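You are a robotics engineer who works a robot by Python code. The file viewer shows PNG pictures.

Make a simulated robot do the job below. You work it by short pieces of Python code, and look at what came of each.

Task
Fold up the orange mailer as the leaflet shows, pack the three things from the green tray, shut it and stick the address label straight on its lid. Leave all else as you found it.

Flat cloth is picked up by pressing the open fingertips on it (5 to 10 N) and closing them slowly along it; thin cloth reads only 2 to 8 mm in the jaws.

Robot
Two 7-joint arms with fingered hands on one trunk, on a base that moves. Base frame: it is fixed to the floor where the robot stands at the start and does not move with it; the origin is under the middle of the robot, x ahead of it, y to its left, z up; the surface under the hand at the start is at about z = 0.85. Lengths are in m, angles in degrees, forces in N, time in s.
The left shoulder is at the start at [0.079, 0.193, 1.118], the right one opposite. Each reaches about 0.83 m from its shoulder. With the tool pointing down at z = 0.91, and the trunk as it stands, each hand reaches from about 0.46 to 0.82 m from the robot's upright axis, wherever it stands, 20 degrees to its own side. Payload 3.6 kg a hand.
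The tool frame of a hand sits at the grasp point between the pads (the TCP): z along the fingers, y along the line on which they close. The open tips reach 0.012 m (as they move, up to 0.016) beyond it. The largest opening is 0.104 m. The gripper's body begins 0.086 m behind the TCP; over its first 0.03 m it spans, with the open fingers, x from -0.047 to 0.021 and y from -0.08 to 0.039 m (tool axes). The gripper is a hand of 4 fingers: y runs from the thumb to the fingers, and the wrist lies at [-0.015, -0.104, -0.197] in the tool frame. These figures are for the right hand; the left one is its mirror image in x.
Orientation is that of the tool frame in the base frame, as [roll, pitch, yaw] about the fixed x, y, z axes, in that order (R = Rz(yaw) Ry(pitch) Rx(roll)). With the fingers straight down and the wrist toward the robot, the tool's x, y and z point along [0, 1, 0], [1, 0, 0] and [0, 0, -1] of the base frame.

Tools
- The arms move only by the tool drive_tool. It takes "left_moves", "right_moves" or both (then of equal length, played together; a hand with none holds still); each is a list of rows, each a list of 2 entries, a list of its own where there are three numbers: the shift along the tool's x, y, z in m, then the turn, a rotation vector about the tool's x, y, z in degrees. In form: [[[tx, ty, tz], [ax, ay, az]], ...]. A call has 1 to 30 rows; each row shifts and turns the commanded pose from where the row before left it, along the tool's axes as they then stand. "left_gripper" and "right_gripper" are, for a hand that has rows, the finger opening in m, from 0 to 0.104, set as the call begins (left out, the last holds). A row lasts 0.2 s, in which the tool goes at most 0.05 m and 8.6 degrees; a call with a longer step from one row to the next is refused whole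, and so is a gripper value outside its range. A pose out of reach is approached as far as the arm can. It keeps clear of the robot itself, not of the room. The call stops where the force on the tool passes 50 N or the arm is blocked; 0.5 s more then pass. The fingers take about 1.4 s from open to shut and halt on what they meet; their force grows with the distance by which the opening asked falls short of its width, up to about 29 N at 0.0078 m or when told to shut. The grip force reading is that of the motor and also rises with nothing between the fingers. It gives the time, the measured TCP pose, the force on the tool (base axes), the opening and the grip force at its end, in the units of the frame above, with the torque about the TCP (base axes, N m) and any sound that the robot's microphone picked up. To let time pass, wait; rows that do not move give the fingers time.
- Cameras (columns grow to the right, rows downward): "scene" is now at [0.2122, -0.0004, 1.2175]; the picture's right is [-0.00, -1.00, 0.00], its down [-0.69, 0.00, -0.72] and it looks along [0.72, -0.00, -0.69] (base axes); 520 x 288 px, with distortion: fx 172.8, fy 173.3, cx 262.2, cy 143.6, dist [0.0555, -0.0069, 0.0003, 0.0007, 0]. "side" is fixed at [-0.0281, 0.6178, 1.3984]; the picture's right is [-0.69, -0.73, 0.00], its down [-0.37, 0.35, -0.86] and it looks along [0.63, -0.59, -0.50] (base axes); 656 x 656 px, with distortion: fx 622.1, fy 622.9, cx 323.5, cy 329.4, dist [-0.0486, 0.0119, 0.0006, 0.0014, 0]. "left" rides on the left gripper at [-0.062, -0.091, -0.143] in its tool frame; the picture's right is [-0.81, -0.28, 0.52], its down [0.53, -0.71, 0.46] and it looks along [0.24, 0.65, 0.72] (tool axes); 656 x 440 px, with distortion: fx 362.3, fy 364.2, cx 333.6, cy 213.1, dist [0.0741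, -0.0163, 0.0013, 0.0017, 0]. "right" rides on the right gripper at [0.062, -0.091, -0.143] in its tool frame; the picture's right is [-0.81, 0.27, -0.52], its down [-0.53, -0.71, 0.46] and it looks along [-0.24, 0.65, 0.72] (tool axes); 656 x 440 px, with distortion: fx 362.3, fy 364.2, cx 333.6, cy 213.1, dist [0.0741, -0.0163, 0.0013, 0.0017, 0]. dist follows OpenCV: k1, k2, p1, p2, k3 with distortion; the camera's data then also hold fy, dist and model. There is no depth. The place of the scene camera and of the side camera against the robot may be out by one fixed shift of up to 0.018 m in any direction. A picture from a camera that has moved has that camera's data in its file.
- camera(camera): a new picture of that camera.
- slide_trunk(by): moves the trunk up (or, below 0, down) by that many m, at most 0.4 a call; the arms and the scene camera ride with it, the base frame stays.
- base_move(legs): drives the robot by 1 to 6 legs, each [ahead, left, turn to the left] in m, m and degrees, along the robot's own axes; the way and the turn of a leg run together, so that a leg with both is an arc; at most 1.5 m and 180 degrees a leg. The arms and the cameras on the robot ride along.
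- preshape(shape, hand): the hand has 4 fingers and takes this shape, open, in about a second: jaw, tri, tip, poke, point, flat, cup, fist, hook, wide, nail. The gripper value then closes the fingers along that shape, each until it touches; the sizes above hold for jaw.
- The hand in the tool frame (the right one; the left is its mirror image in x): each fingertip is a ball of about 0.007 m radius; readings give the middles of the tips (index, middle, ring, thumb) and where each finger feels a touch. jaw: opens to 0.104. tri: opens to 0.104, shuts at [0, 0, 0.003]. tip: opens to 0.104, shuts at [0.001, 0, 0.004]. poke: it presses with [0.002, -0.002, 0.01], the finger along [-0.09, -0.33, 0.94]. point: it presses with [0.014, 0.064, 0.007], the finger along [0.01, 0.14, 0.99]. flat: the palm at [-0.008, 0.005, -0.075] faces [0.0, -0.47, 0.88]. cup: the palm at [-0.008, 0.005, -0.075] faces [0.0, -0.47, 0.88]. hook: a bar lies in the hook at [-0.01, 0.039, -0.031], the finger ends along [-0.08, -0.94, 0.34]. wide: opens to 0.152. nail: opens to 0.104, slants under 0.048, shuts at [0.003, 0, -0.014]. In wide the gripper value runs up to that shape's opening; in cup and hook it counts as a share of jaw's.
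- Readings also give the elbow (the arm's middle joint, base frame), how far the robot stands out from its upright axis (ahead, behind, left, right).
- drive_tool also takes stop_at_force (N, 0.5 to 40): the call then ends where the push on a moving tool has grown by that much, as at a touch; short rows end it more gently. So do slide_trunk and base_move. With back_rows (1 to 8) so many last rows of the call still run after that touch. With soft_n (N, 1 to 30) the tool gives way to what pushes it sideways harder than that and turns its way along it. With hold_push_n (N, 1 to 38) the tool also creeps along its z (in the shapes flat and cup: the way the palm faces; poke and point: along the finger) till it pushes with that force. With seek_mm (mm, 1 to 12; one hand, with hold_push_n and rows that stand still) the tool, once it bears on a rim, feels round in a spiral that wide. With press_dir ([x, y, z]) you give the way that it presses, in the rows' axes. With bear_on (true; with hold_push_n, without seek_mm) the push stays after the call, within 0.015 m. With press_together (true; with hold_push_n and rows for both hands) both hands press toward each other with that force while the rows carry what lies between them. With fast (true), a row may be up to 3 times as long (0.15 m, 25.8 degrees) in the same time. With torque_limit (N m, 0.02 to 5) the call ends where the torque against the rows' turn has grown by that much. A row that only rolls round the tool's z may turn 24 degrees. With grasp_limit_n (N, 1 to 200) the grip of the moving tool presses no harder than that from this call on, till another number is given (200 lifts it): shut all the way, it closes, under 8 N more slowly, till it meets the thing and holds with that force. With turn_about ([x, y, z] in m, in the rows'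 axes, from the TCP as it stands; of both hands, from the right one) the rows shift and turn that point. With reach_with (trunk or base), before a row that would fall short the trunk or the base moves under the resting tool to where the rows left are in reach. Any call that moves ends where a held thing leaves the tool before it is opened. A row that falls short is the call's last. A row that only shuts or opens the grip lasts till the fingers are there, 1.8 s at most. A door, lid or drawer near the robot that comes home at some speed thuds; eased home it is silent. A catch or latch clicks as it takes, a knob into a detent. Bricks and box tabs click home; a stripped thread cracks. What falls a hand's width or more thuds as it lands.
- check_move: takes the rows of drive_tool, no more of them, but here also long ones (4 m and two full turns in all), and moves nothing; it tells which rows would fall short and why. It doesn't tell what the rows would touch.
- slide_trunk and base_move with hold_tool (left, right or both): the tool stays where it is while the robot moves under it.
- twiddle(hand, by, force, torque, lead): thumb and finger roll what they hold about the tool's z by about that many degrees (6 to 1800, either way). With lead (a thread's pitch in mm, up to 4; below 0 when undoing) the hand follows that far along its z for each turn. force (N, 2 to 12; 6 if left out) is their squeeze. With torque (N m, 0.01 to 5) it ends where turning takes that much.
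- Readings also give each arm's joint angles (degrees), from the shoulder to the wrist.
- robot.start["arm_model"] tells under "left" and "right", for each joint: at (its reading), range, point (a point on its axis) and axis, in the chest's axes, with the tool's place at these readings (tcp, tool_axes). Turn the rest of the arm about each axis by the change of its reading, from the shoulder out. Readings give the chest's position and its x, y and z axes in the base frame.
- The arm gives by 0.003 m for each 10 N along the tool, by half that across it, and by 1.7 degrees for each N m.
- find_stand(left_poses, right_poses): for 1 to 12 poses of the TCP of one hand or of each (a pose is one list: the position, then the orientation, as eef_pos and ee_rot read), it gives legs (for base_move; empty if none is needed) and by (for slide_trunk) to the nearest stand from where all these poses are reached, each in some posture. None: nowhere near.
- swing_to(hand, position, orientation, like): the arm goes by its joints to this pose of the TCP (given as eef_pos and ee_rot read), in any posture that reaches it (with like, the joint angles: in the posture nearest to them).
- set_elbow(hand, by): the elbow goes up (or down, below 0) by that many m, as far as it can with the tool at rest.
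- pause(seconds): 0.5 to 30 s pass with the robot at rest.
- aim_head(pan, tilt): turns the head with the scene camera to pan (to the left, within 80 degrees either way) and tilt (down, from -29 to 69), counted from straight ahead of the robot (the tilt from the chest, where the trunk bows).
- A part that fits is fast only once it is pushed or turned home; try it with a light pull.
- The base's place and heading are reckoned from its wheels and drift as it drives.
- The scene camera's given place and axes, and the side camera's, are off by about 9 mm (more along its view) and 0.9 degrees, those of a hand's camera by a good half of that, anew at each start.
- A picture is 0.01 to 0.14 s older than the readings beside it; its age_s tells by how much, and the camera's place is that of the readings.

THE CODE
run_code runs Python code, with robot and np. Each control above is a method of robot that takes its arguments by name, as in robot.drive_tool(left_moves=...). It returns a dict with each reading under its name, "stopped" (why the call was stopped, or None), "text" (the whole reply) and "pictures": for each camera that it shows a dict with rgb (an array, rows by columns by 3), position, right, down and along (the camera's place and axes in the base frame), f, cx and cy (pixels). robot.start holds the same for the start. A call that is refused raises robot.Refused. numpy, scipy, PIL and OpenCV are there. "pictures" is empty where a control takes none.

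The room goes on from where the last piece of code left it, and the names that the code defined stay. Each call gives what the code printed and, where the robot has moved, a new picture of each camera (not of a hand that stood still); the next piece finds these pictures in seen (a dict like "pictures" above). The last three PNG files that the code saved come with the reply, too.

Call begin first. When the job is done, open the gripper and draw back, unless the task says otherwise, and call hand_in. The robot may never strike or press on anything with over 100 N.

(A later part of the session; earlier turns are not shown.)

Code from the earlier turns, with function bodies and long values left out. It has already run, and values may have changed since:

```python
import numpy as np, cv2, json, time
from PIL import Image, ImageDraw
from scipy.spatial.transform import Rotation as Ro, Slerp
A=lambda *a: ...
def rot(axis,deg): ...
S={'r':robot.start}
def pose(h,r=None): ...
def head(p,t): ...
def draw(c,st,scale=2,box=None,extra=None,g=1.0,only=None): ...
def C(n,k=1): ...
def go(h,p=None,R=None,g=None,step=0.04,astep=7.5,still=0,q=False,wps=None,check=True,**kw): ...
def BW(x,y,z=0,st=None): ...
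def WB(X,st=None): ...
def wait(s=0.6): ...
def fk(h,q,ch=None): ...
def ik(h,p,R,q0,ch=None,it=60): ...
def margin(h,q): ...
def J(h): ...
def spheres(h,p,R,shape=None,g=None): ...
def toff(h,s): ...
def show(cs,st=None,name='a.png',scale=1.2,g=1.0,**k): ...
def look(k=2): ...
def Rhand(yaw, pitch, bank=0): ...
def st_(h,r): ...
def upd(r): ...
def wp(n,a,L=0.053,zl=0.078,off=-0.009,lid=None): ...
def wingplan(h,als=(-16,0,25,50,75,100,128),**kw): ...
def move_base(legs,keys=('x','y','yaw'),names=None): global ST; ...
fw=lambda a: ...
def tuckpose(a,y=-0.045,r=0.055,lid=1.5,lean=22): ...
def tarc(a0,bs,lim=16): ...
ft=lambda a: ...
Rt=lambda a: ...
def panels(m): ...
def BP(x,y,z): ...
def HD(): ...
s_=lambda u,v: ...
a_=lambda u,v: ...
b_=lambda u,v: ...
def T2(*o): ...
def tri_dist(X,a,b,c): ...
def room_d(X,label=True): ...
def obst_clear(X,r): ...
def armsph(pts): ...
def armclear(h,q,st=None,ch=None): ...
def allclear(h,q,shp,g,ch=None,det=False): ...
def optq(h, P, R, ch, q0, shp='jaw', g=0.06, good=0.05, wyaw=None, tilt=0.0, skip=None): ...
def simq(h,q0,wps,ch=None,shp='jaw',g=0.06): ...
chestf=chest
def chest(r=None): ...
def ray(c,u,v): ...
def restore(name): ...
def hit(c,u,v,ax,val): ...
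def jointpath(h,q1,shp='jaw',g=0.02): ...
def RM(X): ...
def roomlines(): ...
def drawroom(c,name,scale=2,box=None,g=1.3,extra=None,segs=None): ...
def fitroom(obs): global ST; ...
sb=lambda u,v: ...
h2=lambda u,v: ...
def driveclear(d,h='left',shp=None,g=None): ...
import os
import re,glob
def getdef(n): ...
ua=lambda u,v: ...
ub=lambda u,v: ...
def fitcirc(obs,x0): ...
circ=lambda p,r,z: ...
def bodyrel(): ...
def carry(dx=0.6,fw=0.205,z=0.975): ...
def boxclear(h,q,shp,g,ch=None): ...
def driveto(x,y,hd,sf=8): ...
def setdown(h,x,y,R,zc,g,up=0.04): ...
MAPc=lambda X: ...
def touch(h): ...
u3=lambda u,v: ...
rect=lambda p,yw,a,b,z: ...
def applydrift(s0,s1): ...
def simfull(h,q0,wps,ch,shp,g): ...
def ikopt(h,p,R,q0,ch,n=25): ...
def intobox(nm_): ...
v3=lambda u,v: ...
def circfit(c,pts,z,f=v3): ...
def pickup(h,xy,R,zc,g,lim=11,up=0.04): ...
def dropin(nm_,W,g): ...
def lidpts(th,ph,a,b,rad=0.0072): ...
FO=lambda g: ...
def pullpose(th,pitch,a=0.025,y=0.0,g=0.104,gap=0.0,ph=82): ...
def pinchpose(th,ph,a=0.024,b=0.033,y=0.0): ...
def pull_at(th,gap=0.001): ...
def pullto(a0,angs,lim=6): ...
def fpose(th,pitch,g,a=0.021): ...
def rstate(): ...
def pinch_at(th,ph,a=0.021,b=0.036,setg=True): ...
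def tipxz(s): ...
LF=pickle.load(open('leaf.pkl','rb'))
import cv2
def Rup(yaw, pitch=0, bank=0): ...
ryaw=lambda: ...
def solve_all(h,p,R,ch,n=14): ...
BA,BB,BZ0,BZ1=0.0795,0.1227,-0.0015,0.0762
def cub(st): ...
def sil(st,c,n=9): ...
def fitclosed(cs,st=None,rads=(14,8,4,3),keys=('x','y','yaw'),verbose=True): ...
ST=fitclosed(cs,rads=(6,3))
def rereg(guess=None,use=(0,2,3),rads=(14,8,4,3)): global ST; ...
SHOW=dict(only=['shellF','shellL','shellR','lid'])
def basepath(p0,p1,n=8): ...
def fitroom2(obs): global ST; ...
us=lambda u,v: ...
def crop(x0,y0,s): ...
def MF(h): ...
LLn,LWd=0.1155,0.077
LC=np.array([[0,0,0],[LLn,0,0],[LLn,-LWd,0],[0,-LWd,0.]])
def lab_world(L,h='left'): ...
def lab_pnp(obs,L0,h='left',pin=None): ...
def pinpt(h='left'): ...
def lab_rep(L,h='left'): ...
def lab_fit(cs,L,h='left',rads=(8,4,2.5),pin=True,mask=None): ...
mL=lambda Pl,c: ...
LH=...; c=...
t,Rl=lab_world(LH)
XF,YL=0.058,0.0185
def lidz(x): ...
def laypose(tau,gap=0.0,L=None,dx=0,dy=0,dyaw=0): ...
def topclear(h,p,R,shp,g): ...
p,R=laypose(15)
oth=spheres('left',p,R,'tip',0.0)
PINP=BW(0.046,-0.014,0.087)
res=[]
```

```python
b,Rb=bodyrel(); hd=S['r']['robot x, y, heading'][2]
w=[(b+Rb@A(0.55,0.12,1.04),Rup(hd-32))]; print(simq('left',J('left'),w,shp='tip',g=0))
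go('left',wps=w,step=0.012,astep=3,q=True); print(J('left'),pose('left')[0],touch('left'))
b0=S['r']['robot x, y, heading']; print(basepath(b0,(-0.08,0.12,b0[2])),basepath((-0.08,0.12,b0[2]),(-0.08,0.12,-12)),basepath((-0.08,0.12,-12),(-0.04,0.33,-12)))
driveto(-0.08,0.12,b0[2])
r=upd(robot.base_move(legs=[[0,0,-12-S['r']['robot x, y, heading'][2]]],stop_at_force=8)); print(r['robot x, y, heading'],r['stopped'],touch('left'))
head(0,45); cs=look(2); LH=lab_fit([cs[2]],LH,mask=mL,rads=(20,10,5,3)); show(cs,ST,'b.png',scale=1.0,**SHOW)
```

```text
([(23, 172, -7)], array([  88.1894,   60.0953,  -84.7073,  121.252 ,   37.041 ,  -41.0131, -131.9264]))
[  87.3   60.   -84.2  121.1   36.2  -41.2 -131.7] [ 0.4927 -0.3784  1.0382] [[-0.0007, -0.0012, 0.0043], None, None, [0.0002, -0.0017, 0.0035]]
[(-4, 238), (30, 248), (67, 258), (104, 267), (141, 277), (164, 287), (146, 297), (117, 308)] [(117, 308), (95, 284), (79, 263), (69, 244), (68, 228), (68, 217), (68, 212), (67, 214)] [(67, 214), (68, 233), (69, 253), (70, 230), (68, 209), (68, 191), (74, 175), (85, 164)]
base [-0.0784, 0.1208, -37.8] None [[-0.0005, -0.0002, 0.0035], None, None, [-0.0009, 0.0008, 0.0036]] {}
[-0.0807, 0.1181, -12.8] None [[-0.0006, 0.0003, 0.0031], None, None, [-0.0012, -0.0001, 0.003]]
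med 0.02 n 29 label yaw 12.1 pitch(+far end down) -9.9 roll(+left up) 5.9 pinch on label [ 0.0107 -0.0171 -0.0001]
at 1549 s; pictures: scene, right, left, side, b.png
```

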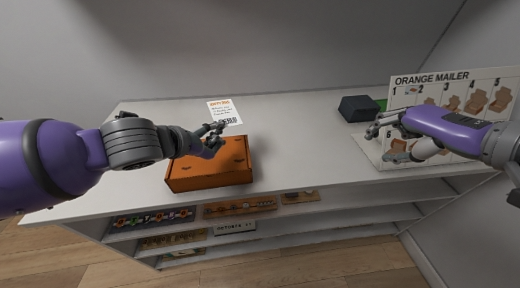

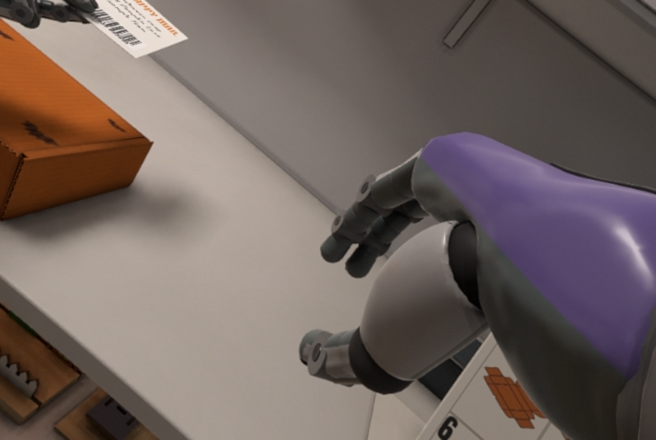

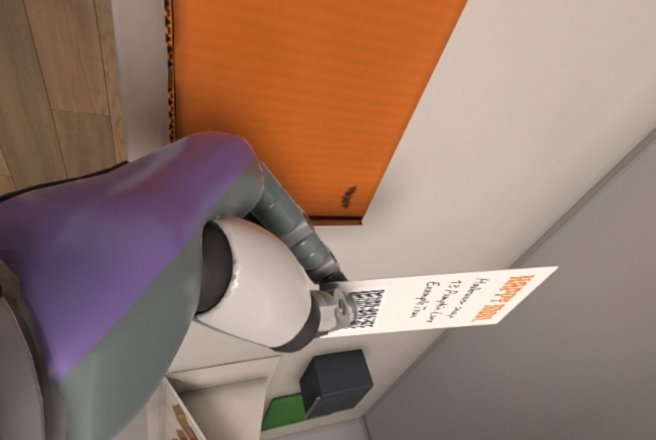

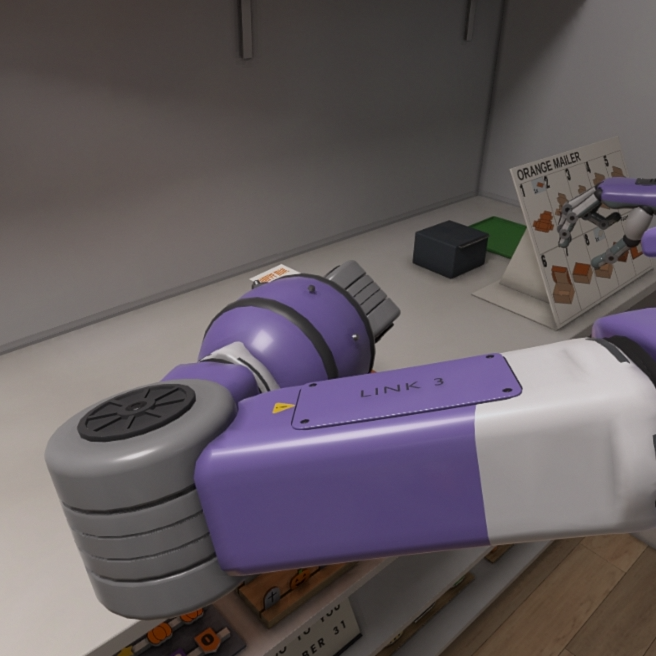

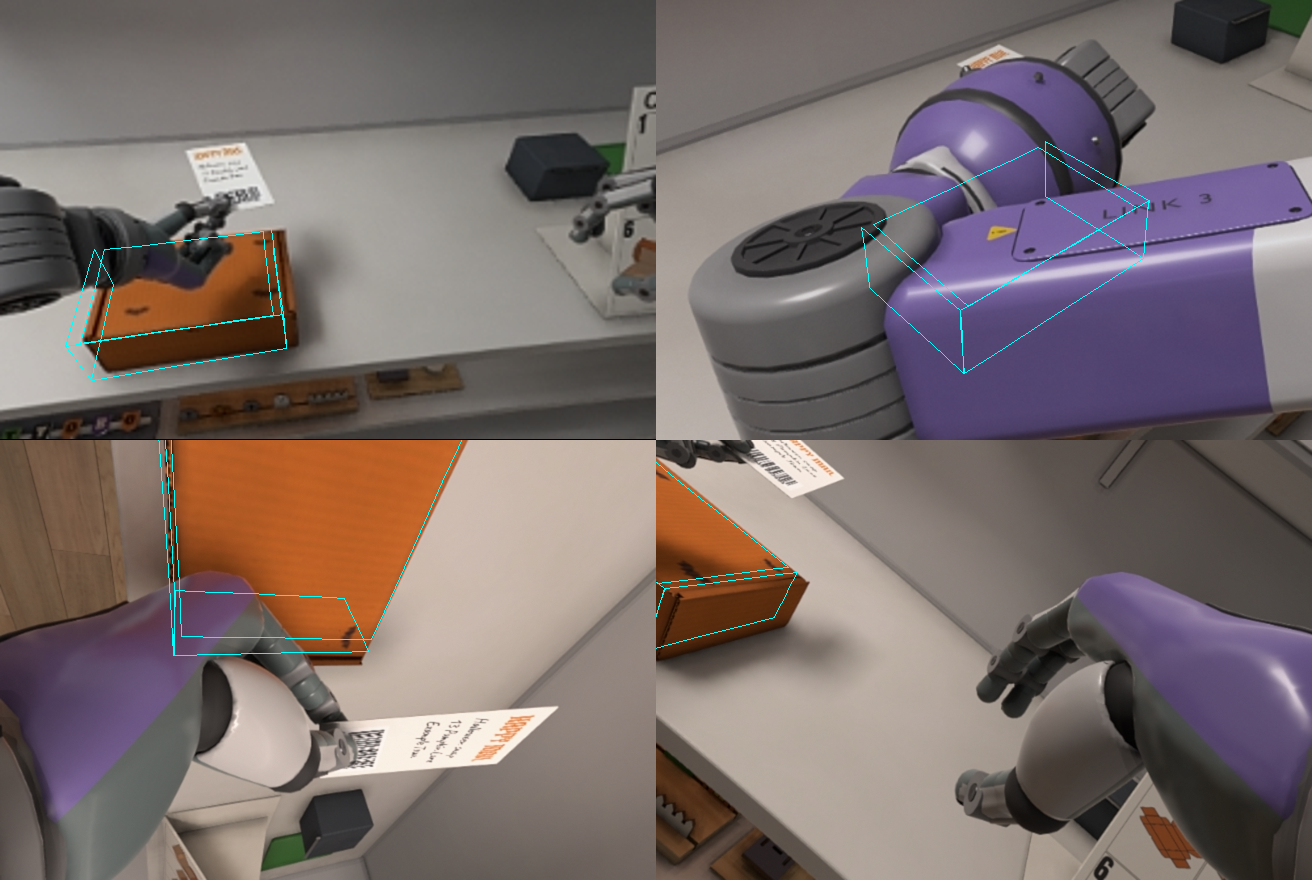

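```python
fs=sorted(glob.glob('pics/*_side.png'),key=os.path.getmtime); print(fs[-8:])
fl=sorted(glob.glob('pics/*_left.png'),key=os.path.getmtime); fc=sorted(glob.glob('pics/*_scene.png'),key=os.path.getmtime); print(fl[-8:],fc[-8:])
now=C('side',4)['rgb']; ref=LF['side0']['rgb']
def shift(a,b,box):
    f=lambda im:(lambda g:(g-g.mean())/g.std())(cv2.cvtColor(np.uint8(im),cv2.COLOR_RGB2GRAY).astype(np.float32)[box[1]:box[3],box[0]:box[2]])
    w_=np.eye(2,3,dtype=np.float32); cc,w_=cv2.findTransformECC(f(a),f(b),w_,cv2.MOTION_TRANSLATION); return round(cc,3),w_[:,2].round(2)
for nm_,bx in (('leaf top left',(500,150,570,200)),('leaf bottom left',(535,270,600,335)),('plate',(465,275,530,320)),('dispenser base',(408,240,470,285))): print(nm_,shift(ref,now,bx))
Image.fromarray(np.hstack([cv2.resize(np.uint8(x)[120:350,400:656],None,fx=3,fy=3,interpolation=cv2.INTER_CUBIC) for x in (ref,now)])).save('a.png')
```

```text
['pics/158_side.png', 'pics/688_side.png', 'pics/000_side.png', 'pics/2262_side.png', 'pics/1006_side.png', 'pics/664_side.png', 'pics/1054_side.png', 'pics/2052_side.png']
['pics/1894_left.png', 'pics/1797_left.png', 'pics/1735_left.png', 'pics/2357_left.png', 'pics/1781_left.png', 'pics/738_left.png', 'pics/1536_left.png', 'pics/084_left.png'] ['pics/1009_scene.png', 'pics/1490_scene.png', 'pics/555_scene.png', 'pics/2433_scene.png', 'pics/1515_scene.png', 'pics/1050_scene.png', 'pics/019_scene.png', 'pics/389_scene.png']
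leaf top left (0.357, array([1.1 , 0.87], dtype=float32))
leaf bottom left (0.554, array([ 2.24, -0.28], dtype=float32))
plate (0.981, array([0.71, 0.42], dtype=float32))
dispenser base (0.918, array([ 0.14, -0.32], dtype=float32))
at 1549 s; pictures: a.png
```

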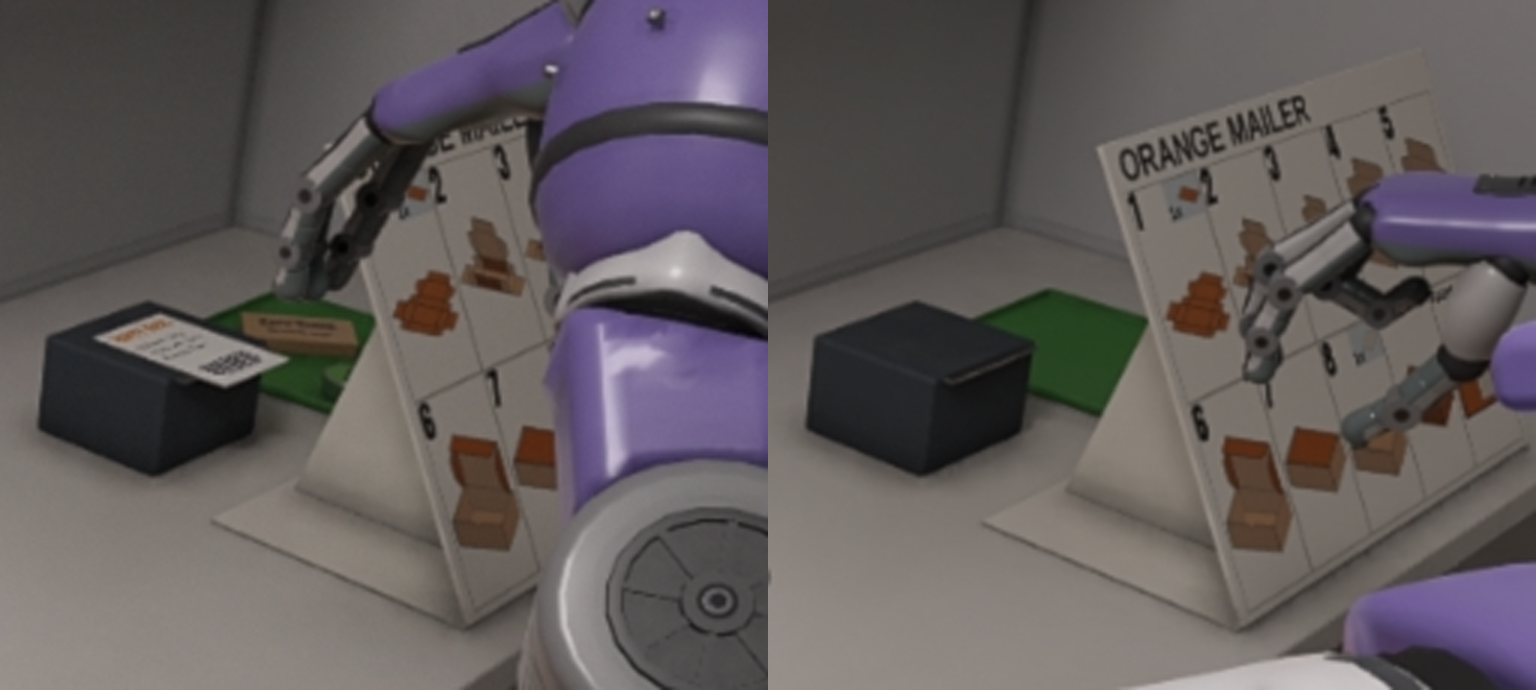

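```python
num=lambda f:int(os.path.basename(f).split('_')[0])
fs=sorted(glob.glob('pics/*_side.png'),key=num); fl=sorted(glob.glob('pics/*_left.png'),key=num); fc=sorted(glob.glob('pics/*_scene.png'),key=num)
print([num(f) for f in fs[-30:]]); print([num(f) for f in fc[-16:]])
ld=lambda f:np.array(Image.open(f).convert('RGB'))
for f in fs[-120::8]+fs[-14:]:
    try: print(num(f),shift(now,ld(f),(540,290,580,332)),end='; ')
    except Exception as e: print(num(f),'x',end='; ')
ims=[cv2.resize(ld(f)[60:220,150:350],None,fx=2.4,fy=2.4,interpolation=cv2.INTER_CUBIC) for f in fc[-9:]]
Image.fromarray(np.vstack([np.hstack(ims[i:i+3]) for i in (0,3,6)])).save('a.png')
```

```text
[2274, 2279, 2290, 2295, 2310, 2315, 2328, 2333, 2343, 2350, 2357, 2359, 2365, 2370, 2371, 2375, 2380, 2394, 2406, 2416, 2426, 2435, 2445, 2460, 2468, 2473, 2474, 2475, 2476, 2477]
[2394, 2403, 2404, 2405, 2406, 2416, 2426, 2432, 2433, 2434, 2435, 2445, 2460, 2466, 2467, 2473]
1702 (0.512, array([-1.61,  1.92], dtype=float32)); 1742 (0.974, array([-1.84, -0.57], dtype=float32)); 1798 (0.976, array([-1.82, -0.58], dtype=float32)); 1870 (0.959, array([-1.64, -0.38], dtype=float32)); 1922 (0.721, array([-2.27, -2.42], dtype=float32)); 1959 (0.445, array([-1.24, -2.9 ], dtype=float32)); 2021 (0.394, array([-3.35, -4.12], dtype=float32)); 2078 (0.712, array([-0.39, -0.22], dtype=float32)); 2123 x; 2160 (0.967, array([-1.77, -0.61], dtype=float32)); 2214 x; 2262 (0.747, array([-1.87, -0.89], dtype=float32)); 2328 x; 2371 (0.876, array([-1.82, -0.77], dtype=float32)); 2445 (0.956, array([-1.79, -0.72], dtype=float32)); 2380 (0.918, array([-1.83, -0.73], dtype=float32)); 2394 (0.941, array([-1.75, -0.71], dtype=float32)); 2406 (0.918, array([-1.65, -0.68], dtype=float32)); 2416 (0.918, array([-1.64, -0.72], dtype=float32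)); 2426 (0.899, array([-1.63, -0.69], dtype=float32)); 2435 (0.956, array([-1.8 , -0.71], dtype=float32)); 2445 (0.956, array([-1.79, -0.72], dtype=float32)); 2460 (0.956, array([-1.81, -0.72], dtype=float32)); 2468 (1.0, array([0.  , 0.01], dtype=float32)); 2473 (1.0, array([ 0.  , -0.02], dtype=float32)); 2474 (1.0, array([-0.01,  0.01], dtype=float32)); 2475 (1.0, array([0.01, 0.  ], dtype=float32)); 2476 (1.0, array([-0.,  0.], dtype=float32)); 2477 (1.0, array([-0.01, -0.01], dtype=float32));
at 1549 s; pictures: a.png
```

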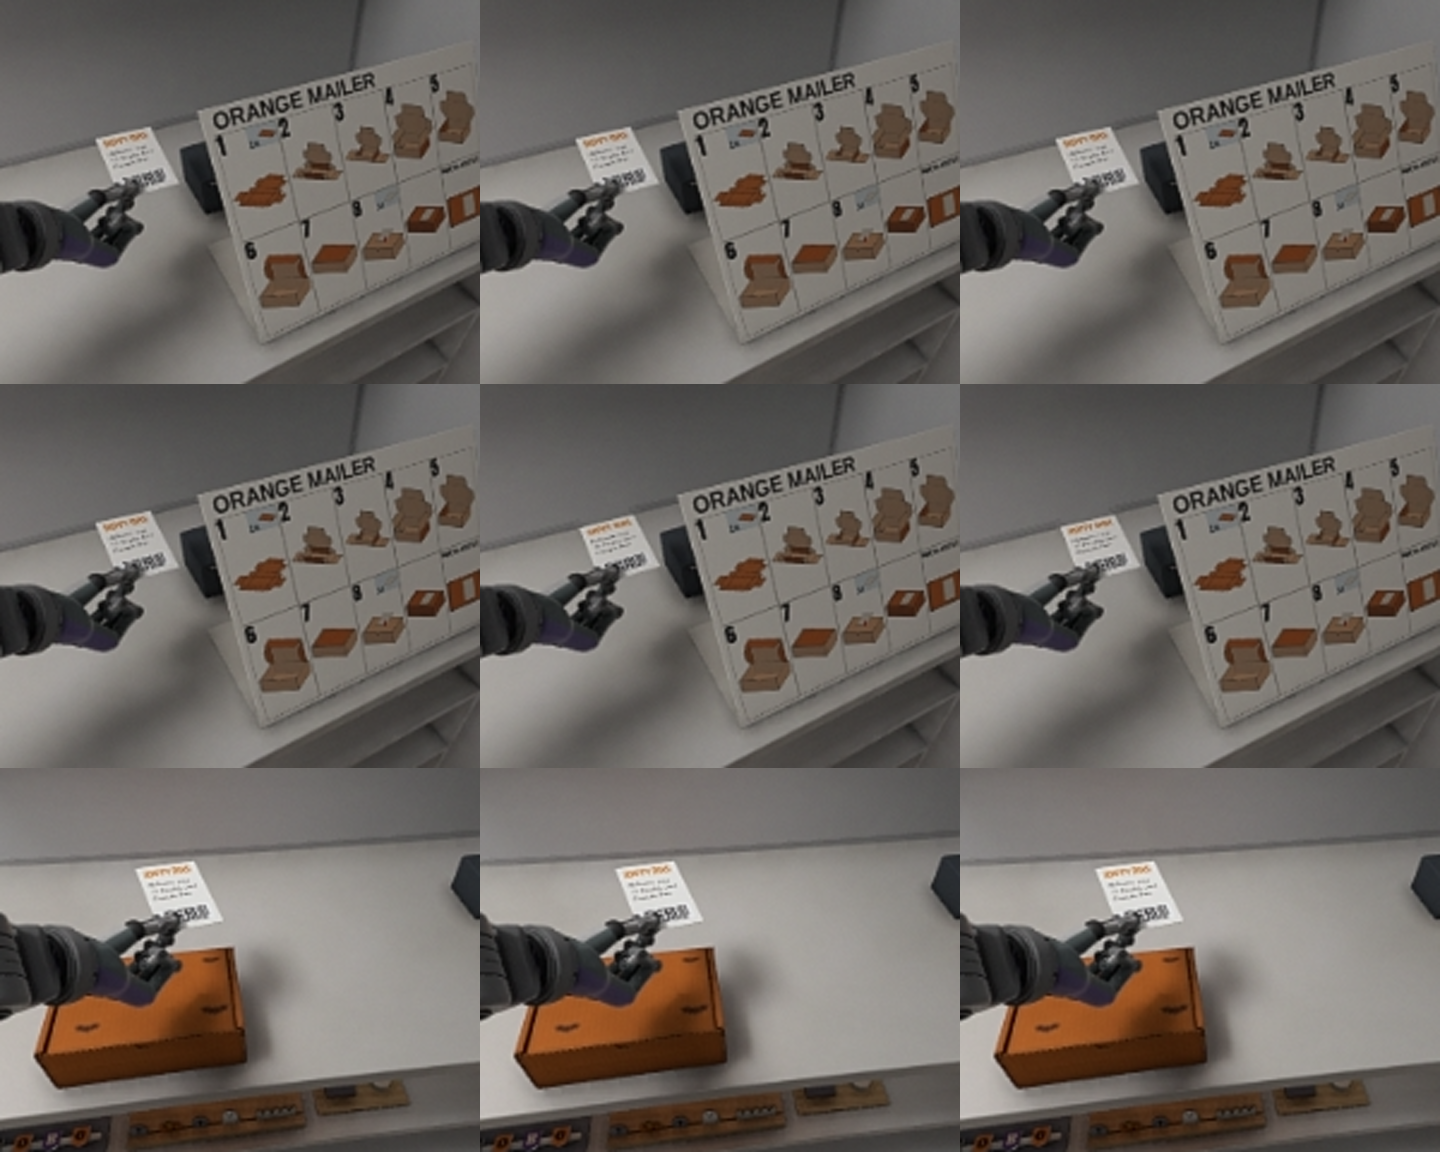

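```python
def regbox(use=(0,2,3),rads=(20,12,6,3),guess=None):
    global ST
    cs=look(2); s1=fitclosed([cs[i] for i in use],st=guess or ST,rads=rads); applydrift(ST,s1); ST=s1; return cs
cs=regbox(guess=dict(ST,y=ST['y']-0.018))
b0=S['r']['robot x, y, heading']; tgt=(ST['x']-0.533,ST['y']+0.165,b0[2]); o=basepath(b0,tgt); print(tgt,o); assert np.min(o)>40
driveto(*tgt); print(touch('left'))
cs=regbox(rads=(12,6,3)); LH=lab_fit([cs[2]],LH,mask=mL,rads=(14,6,3)); cs=look(1); show(cs,ST,'b.png',scale=1.0,**SHOW); print(pose('left')[0],WB(pose('left')[0]),pose('right')[0])
```

```text
closed ['scene', 'left', 'right'] {'x': 0.4879, 'y': 0.1655, 'yaw': -3.82} med 0.35 n 51
drift -0.0035 -0.0142 -1.48
(-0.04508380931556055, 0.33049279467635706, -12.8) [(69, 209), (70, 230), (70, 250), (71, 227), (68, 207), (70, 189), (77, 174), (89, 164)]
base [-0.043, 0.3342, -12.7] None [[-0.0015, 0.0007, 0.0031], None, None, [-0.0008, 0.0002, 0.0034]] {}
[[-0.0015, 0.0007, 0.0031], None, None, [-0.0008, 0.0002, 0.0034]]
closed ['scene', 'left', 'right'] {'x': 0.4868, 'y': 0.1638, 'yaw': -3.55} med 0.37 n 65
drift -0.0011 -0.0017 0.27
med 0.04 n 30 label yaw 12.1 pitch(+far end down) -10.0 roll(+left up) 5.9 pinch on label [ 0.0103 -0.0172  0.    ]
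[0.5202 0.3259 1.0385] [0.0233 0.1639 0.187 ] [0.3327 0.0018 1.0803]
at 1554 s; pictures: scene, right, left, side, b.png
```

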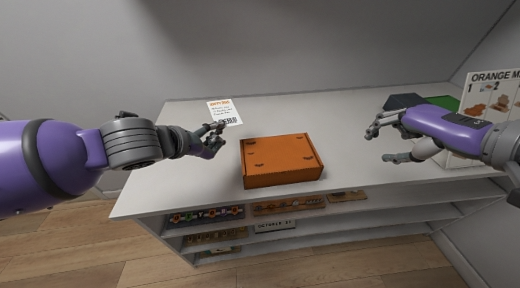

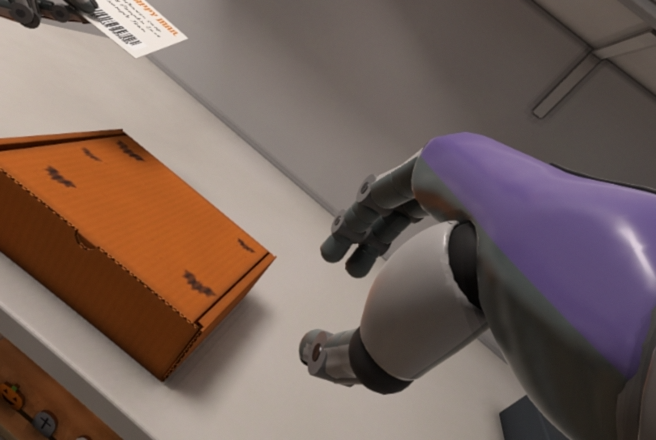

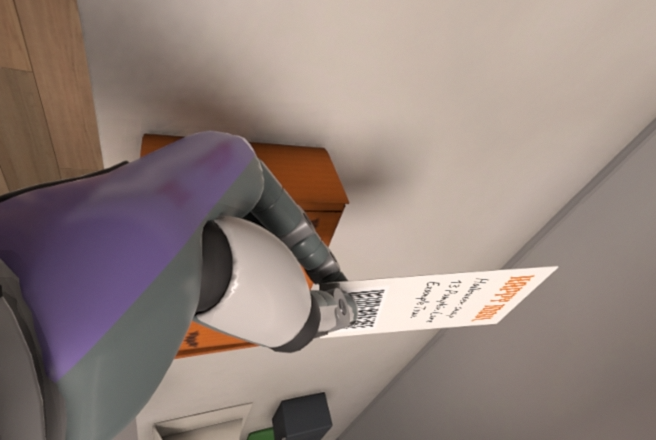

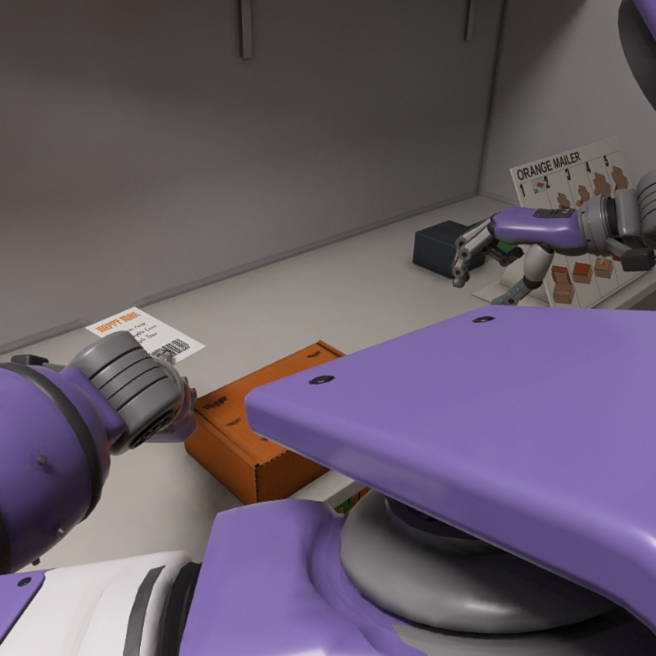

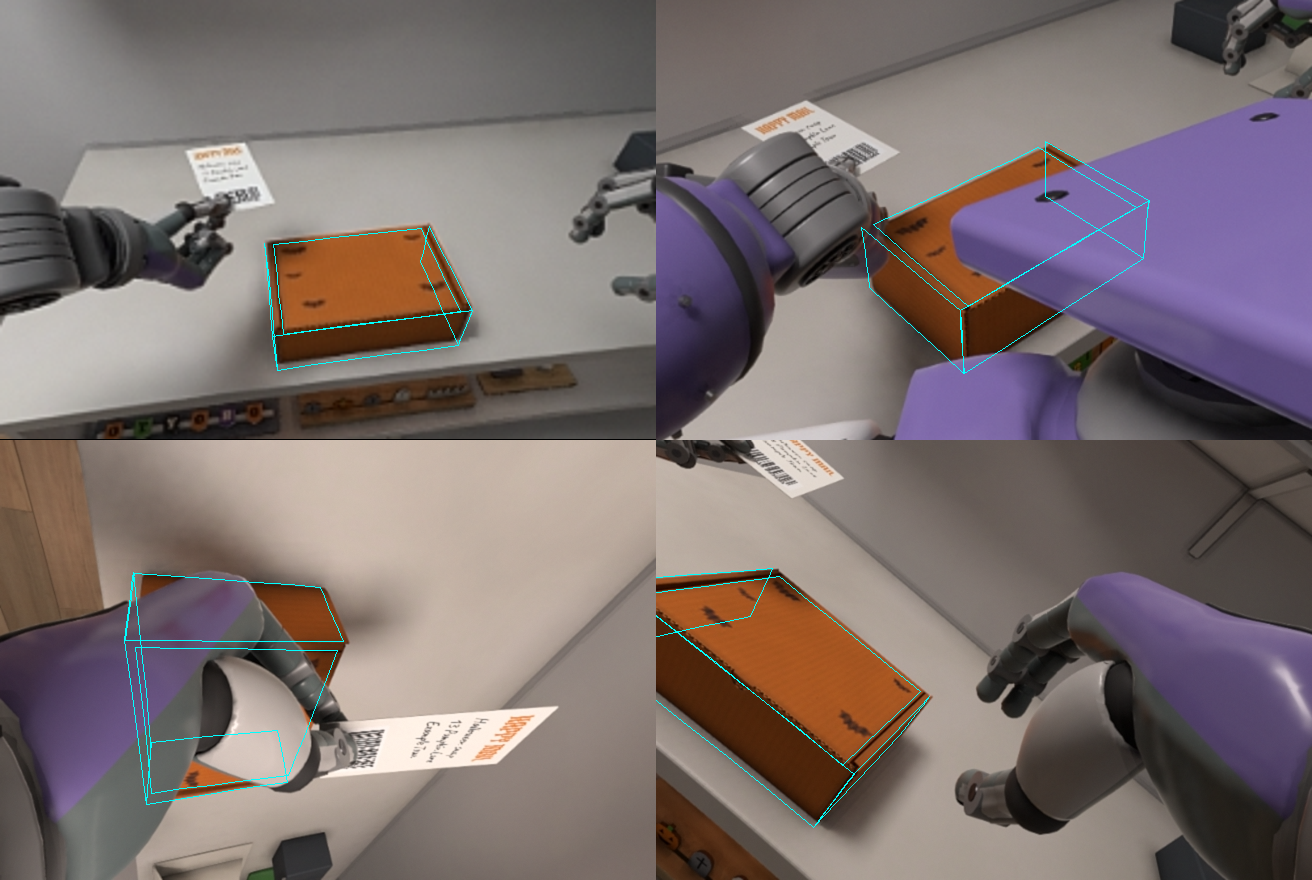

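```python
cs=look(3)
print(pose('left'),pose('right'))
print(ST)
lab_rep(LH)
from PIL import Image
for c in cs:
    print(c['name'],c['position'])
Image.fromarray(cs[0]['rgb']).resize((1040,576),Image.LANCZOS).save('s.png')
Image.fromarray(cs[2]['rgb']).resize((1312,880),Image.LANCZOS).save('l.png')
Image.fromarray(cs[3]['rgb']).resize((1312,880),Image.LANCZOS).save('r.png')
import inspect
```

```text
(array([0.5202, 0.3259, 1.0385]), array([[-0.7034,  0.0037,  0.7108],
       [-0.7108,  0.0013, -0.7034],
       [-0.0035, -1.    ,  0.0017]])) (array([0.3327, 0.0018, 1.0803]), array([[-0.2113,  0.8845,  0.4158],
       [ 0.9774,  0.1905,  0.0915],
       [ 0.0017,  0.4258, -0.9048]]))
{'x': 0.48681816903541203, 'y': 0.16377798052264883, 'z': 0.8515, 'yaw': -3.552039244132426, 'front': 90, 'back': 90, 'lid': 91.5, 'tuck': 89, 'feL': 90, 'feR': 90, 'beL': 90, 'beR': 90, 'sideL': 90, 'sideR': 90, 'inL': 90, 'inR': 90, 'wingL': 90, 'wingR': 90, 'stripL': 90, 'stripR': 90, 'shellF': 90, 'shellL': 90, 'shellR': 90}
label yaw 12.1 pitch(+far end down) -10.0 roll(+left up) 5.9 pinch on label [ 0.0103 -0.0172  0.    ]
scene [0.1345 0.2957 1.3417]
side [0.0056 0.622  1.4093]
left [0.4613 0.4779 1.1254]
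right [0.1751 0.0372 1.1749]
at 1554 s; pictures: s.png, l.png, r.png
```

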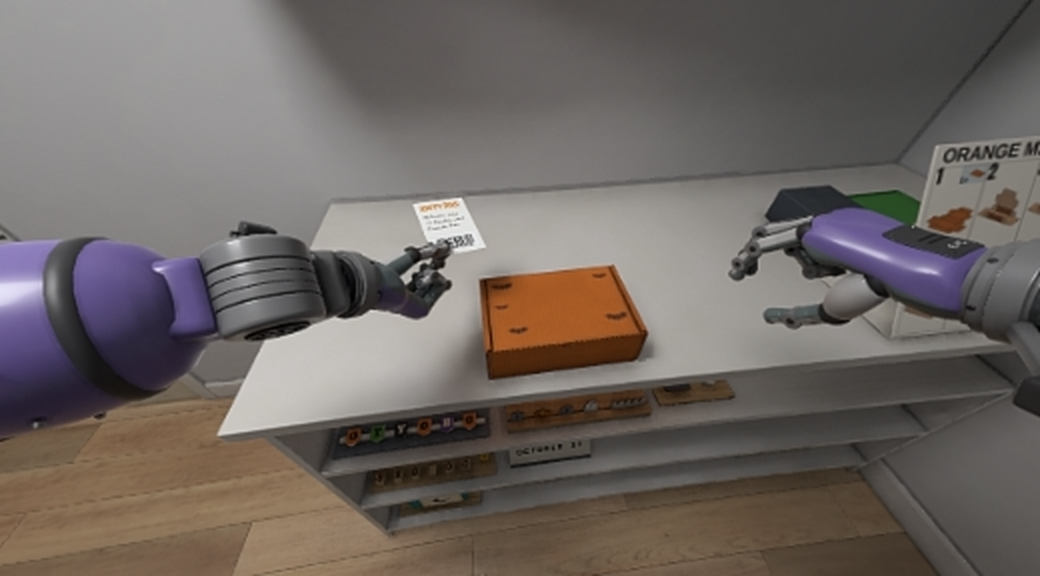

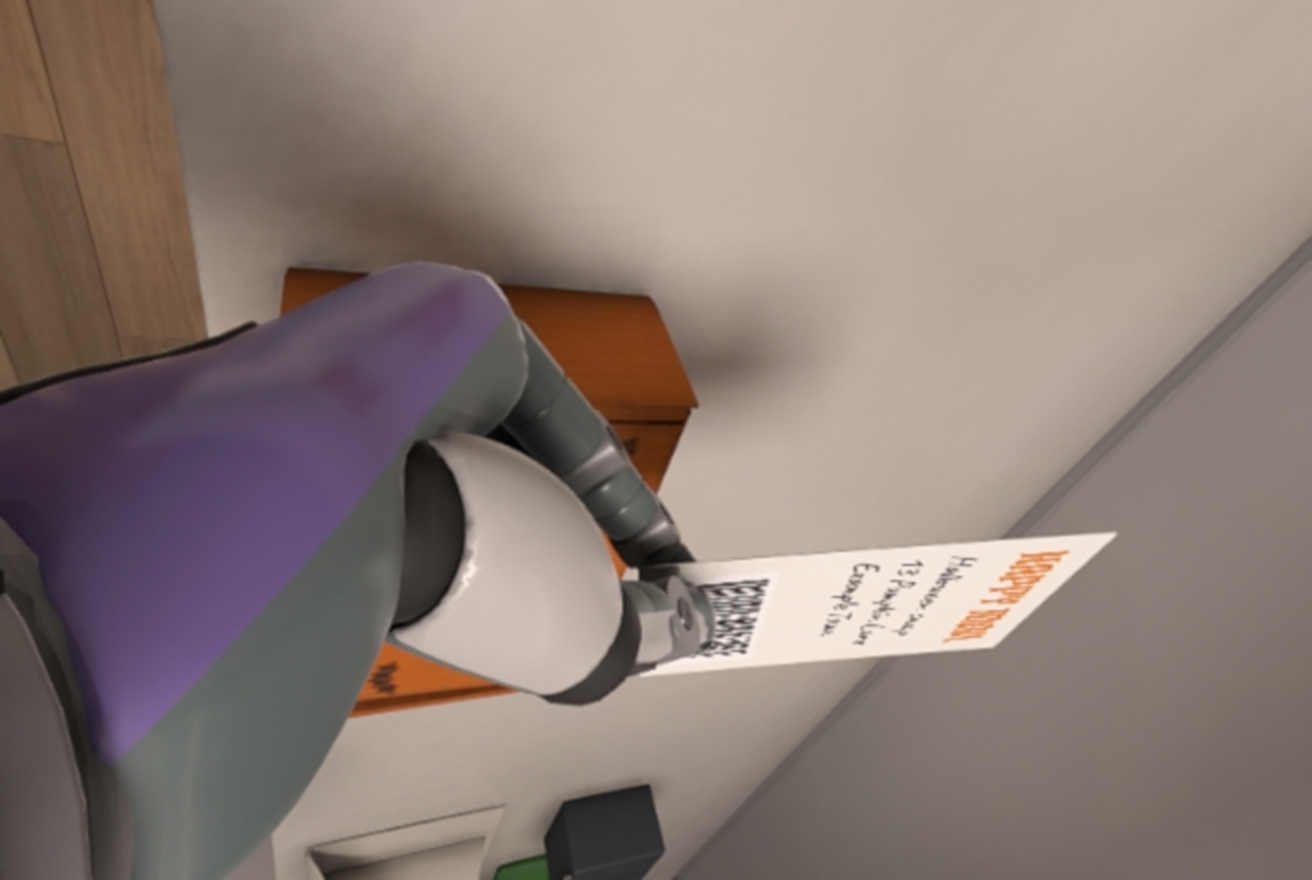

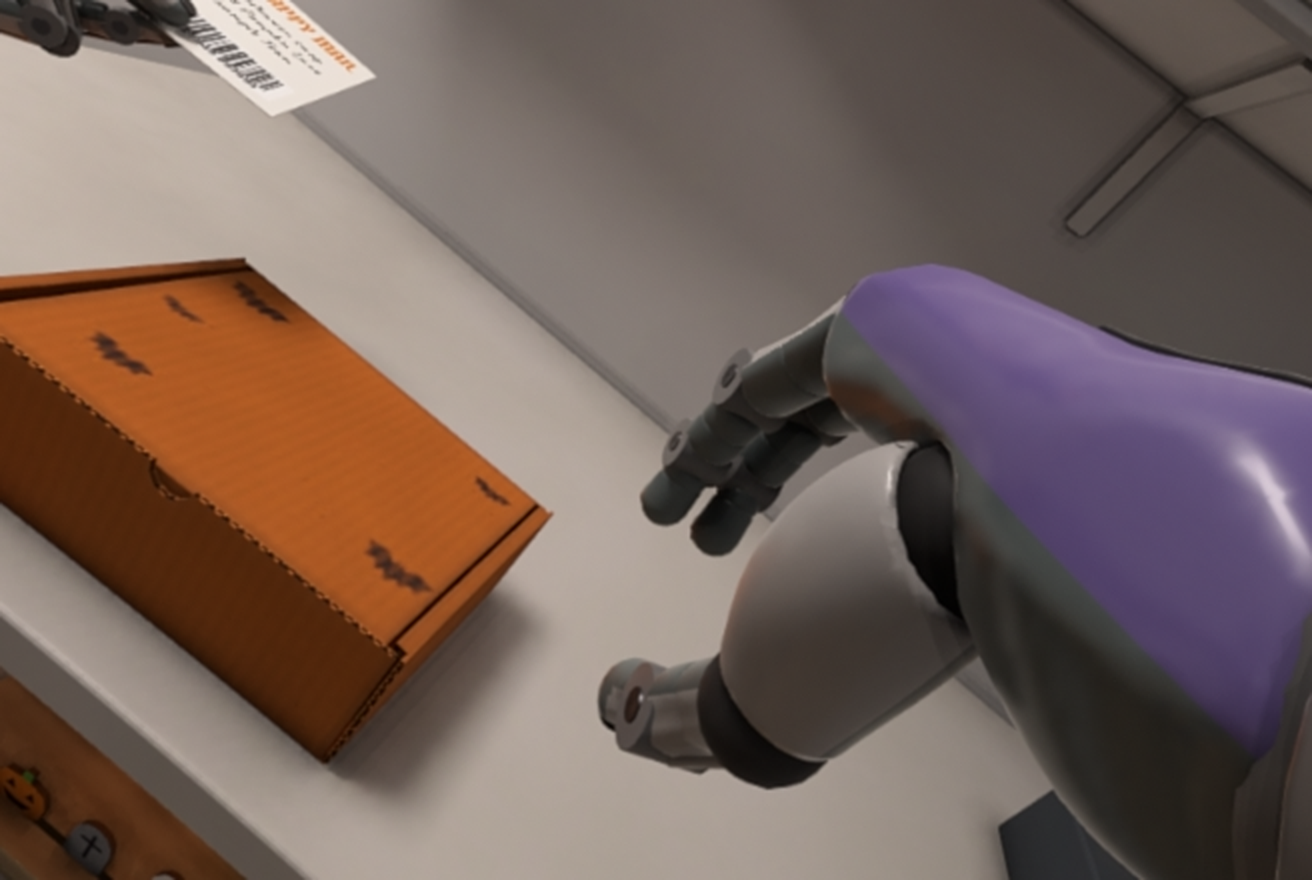

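```python
LH=lab_fit([cs[2]],LH,mask=mL,rads=(14,6,3))
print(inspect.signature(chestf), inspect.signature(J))
ch=chestf() if len(inspect.signature(chestf).parameters)==0 else None
print(ch)
qL=J('left'); print(qL)
for tau in (10,12,15,18,22):
    p,R=laypose(tau)
    print(tau,WB(p).round(4),Ro.from_matrix(R@Rup(0).T).as_euler('ZYX',degrees=True).round(1),topclear('left',p,R,'tip',0.0),topclear('left',p,R,'tip',0.01))
```

```text
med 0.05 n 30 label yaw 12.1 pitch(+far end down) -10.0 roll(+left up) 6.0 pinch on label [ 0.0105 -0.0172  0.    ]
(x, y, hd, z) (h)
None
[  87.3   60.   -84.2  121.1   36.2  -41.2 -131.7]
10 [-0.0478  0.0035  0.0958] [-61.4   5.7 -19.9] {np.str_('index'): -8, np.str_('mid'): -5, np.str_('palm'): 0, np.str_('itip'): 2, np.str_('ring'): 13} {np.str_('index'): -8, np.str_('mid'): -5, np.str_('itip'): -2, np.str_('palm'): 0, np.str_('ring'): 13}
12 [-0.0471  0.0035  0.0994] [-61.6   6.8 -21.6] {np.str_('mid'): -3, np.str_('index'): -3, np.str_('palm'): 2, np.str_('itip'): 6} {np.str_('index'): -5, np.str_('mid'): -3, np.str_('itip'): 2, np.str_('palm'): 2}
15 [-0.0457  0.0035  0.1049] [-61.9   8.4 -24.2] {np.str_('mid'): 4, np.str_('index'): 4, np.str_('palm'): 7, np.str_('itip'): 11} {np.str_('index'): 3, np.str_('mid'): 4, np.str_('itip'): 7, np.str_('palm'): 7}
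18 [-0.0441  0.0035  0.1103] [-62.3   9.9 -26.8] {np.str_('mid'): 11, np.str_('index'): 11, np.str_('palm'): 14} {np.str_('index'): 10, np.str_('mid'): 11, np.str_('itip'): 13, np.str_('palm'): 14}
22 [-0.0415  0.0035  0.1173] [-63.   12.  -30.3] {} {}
at 1554 s; pictures: none, as the robot has not moved
```

```python
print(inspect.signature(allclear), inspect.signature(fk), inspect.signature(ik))
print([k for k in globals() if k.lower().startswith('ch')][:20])
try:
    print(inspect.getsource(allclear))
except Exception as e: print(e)
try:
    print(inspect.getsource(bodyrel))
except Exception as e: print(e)
p,R=laypose(16,0.06); p1,R1=laypose(16,0.012); p2,R2=laypose(16,0)
wd=rot([0,0,1],ST['yaw'])@A(-0.04,0.02,0.0)
out,q=simfull('left',qL,[(p,R),(p1,R1),(p2,R2),(p2+wd,R2)],None,'tip',0.0)
print(out,q.round(0))
```

```text
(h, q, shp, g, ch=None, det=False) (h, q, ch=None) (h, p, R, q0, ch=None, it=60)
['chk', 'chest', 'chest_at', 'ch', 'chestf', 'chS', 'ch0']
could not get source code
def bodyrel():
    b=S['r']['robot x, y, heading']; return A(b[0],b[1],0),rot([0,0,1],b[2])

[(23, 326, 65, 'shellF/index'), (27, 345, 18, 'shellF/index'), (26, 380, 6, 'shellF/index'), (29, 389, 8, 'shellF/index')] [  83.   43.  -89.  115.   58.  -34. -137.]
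at 1554 s; pictures: none, as the robot has not moved
```

```python
p,R=laypose(16,0.05)
out,q=simfull('left',J('left'),[(p,R)],None,'tip',0.0); print(out)
assert out[0][0]>10 and out[0][2]>30
go('left',p,R,step=0.015,astep=3,still=2)
cs=look(2)
LH=lab_fit([cs[2]],LH,mask=mL,rads=(14,6,3))
Image.fromarray(cs[0]['rgb']).resize((1040,576),Image.LANCZOS).save('s.png')
Image.fromarray(cs[2]['rgb']).resize((1312,880),Image.LANCZOS).save('l.png')
Image.fromarray(cs[3]['rgb']).resize((1312,880),Image.LANCZOS).save('r.png')
```

```text
[(23, 326, 56, 'shellF/index')]
  left [0.4445, 0.1701, 1.008] [-99.8, -24.5, -147.8] F [0.3, 0.0, -0.3] w 0.0 g 6.0 [[-0.0016, -0.0001, 0.0032], None, None, [-0.0009, 0.001, 0.0027]]
med 0.04 n 29 label yaw -3.9 pitch(+far end down) 16.1 roll(+left up) -0.3 pinch on label [ 0.0116 -0.0185  0.0002]
at 1557 s; pictures: scene, left, side, s.png, l.png, r.png
```

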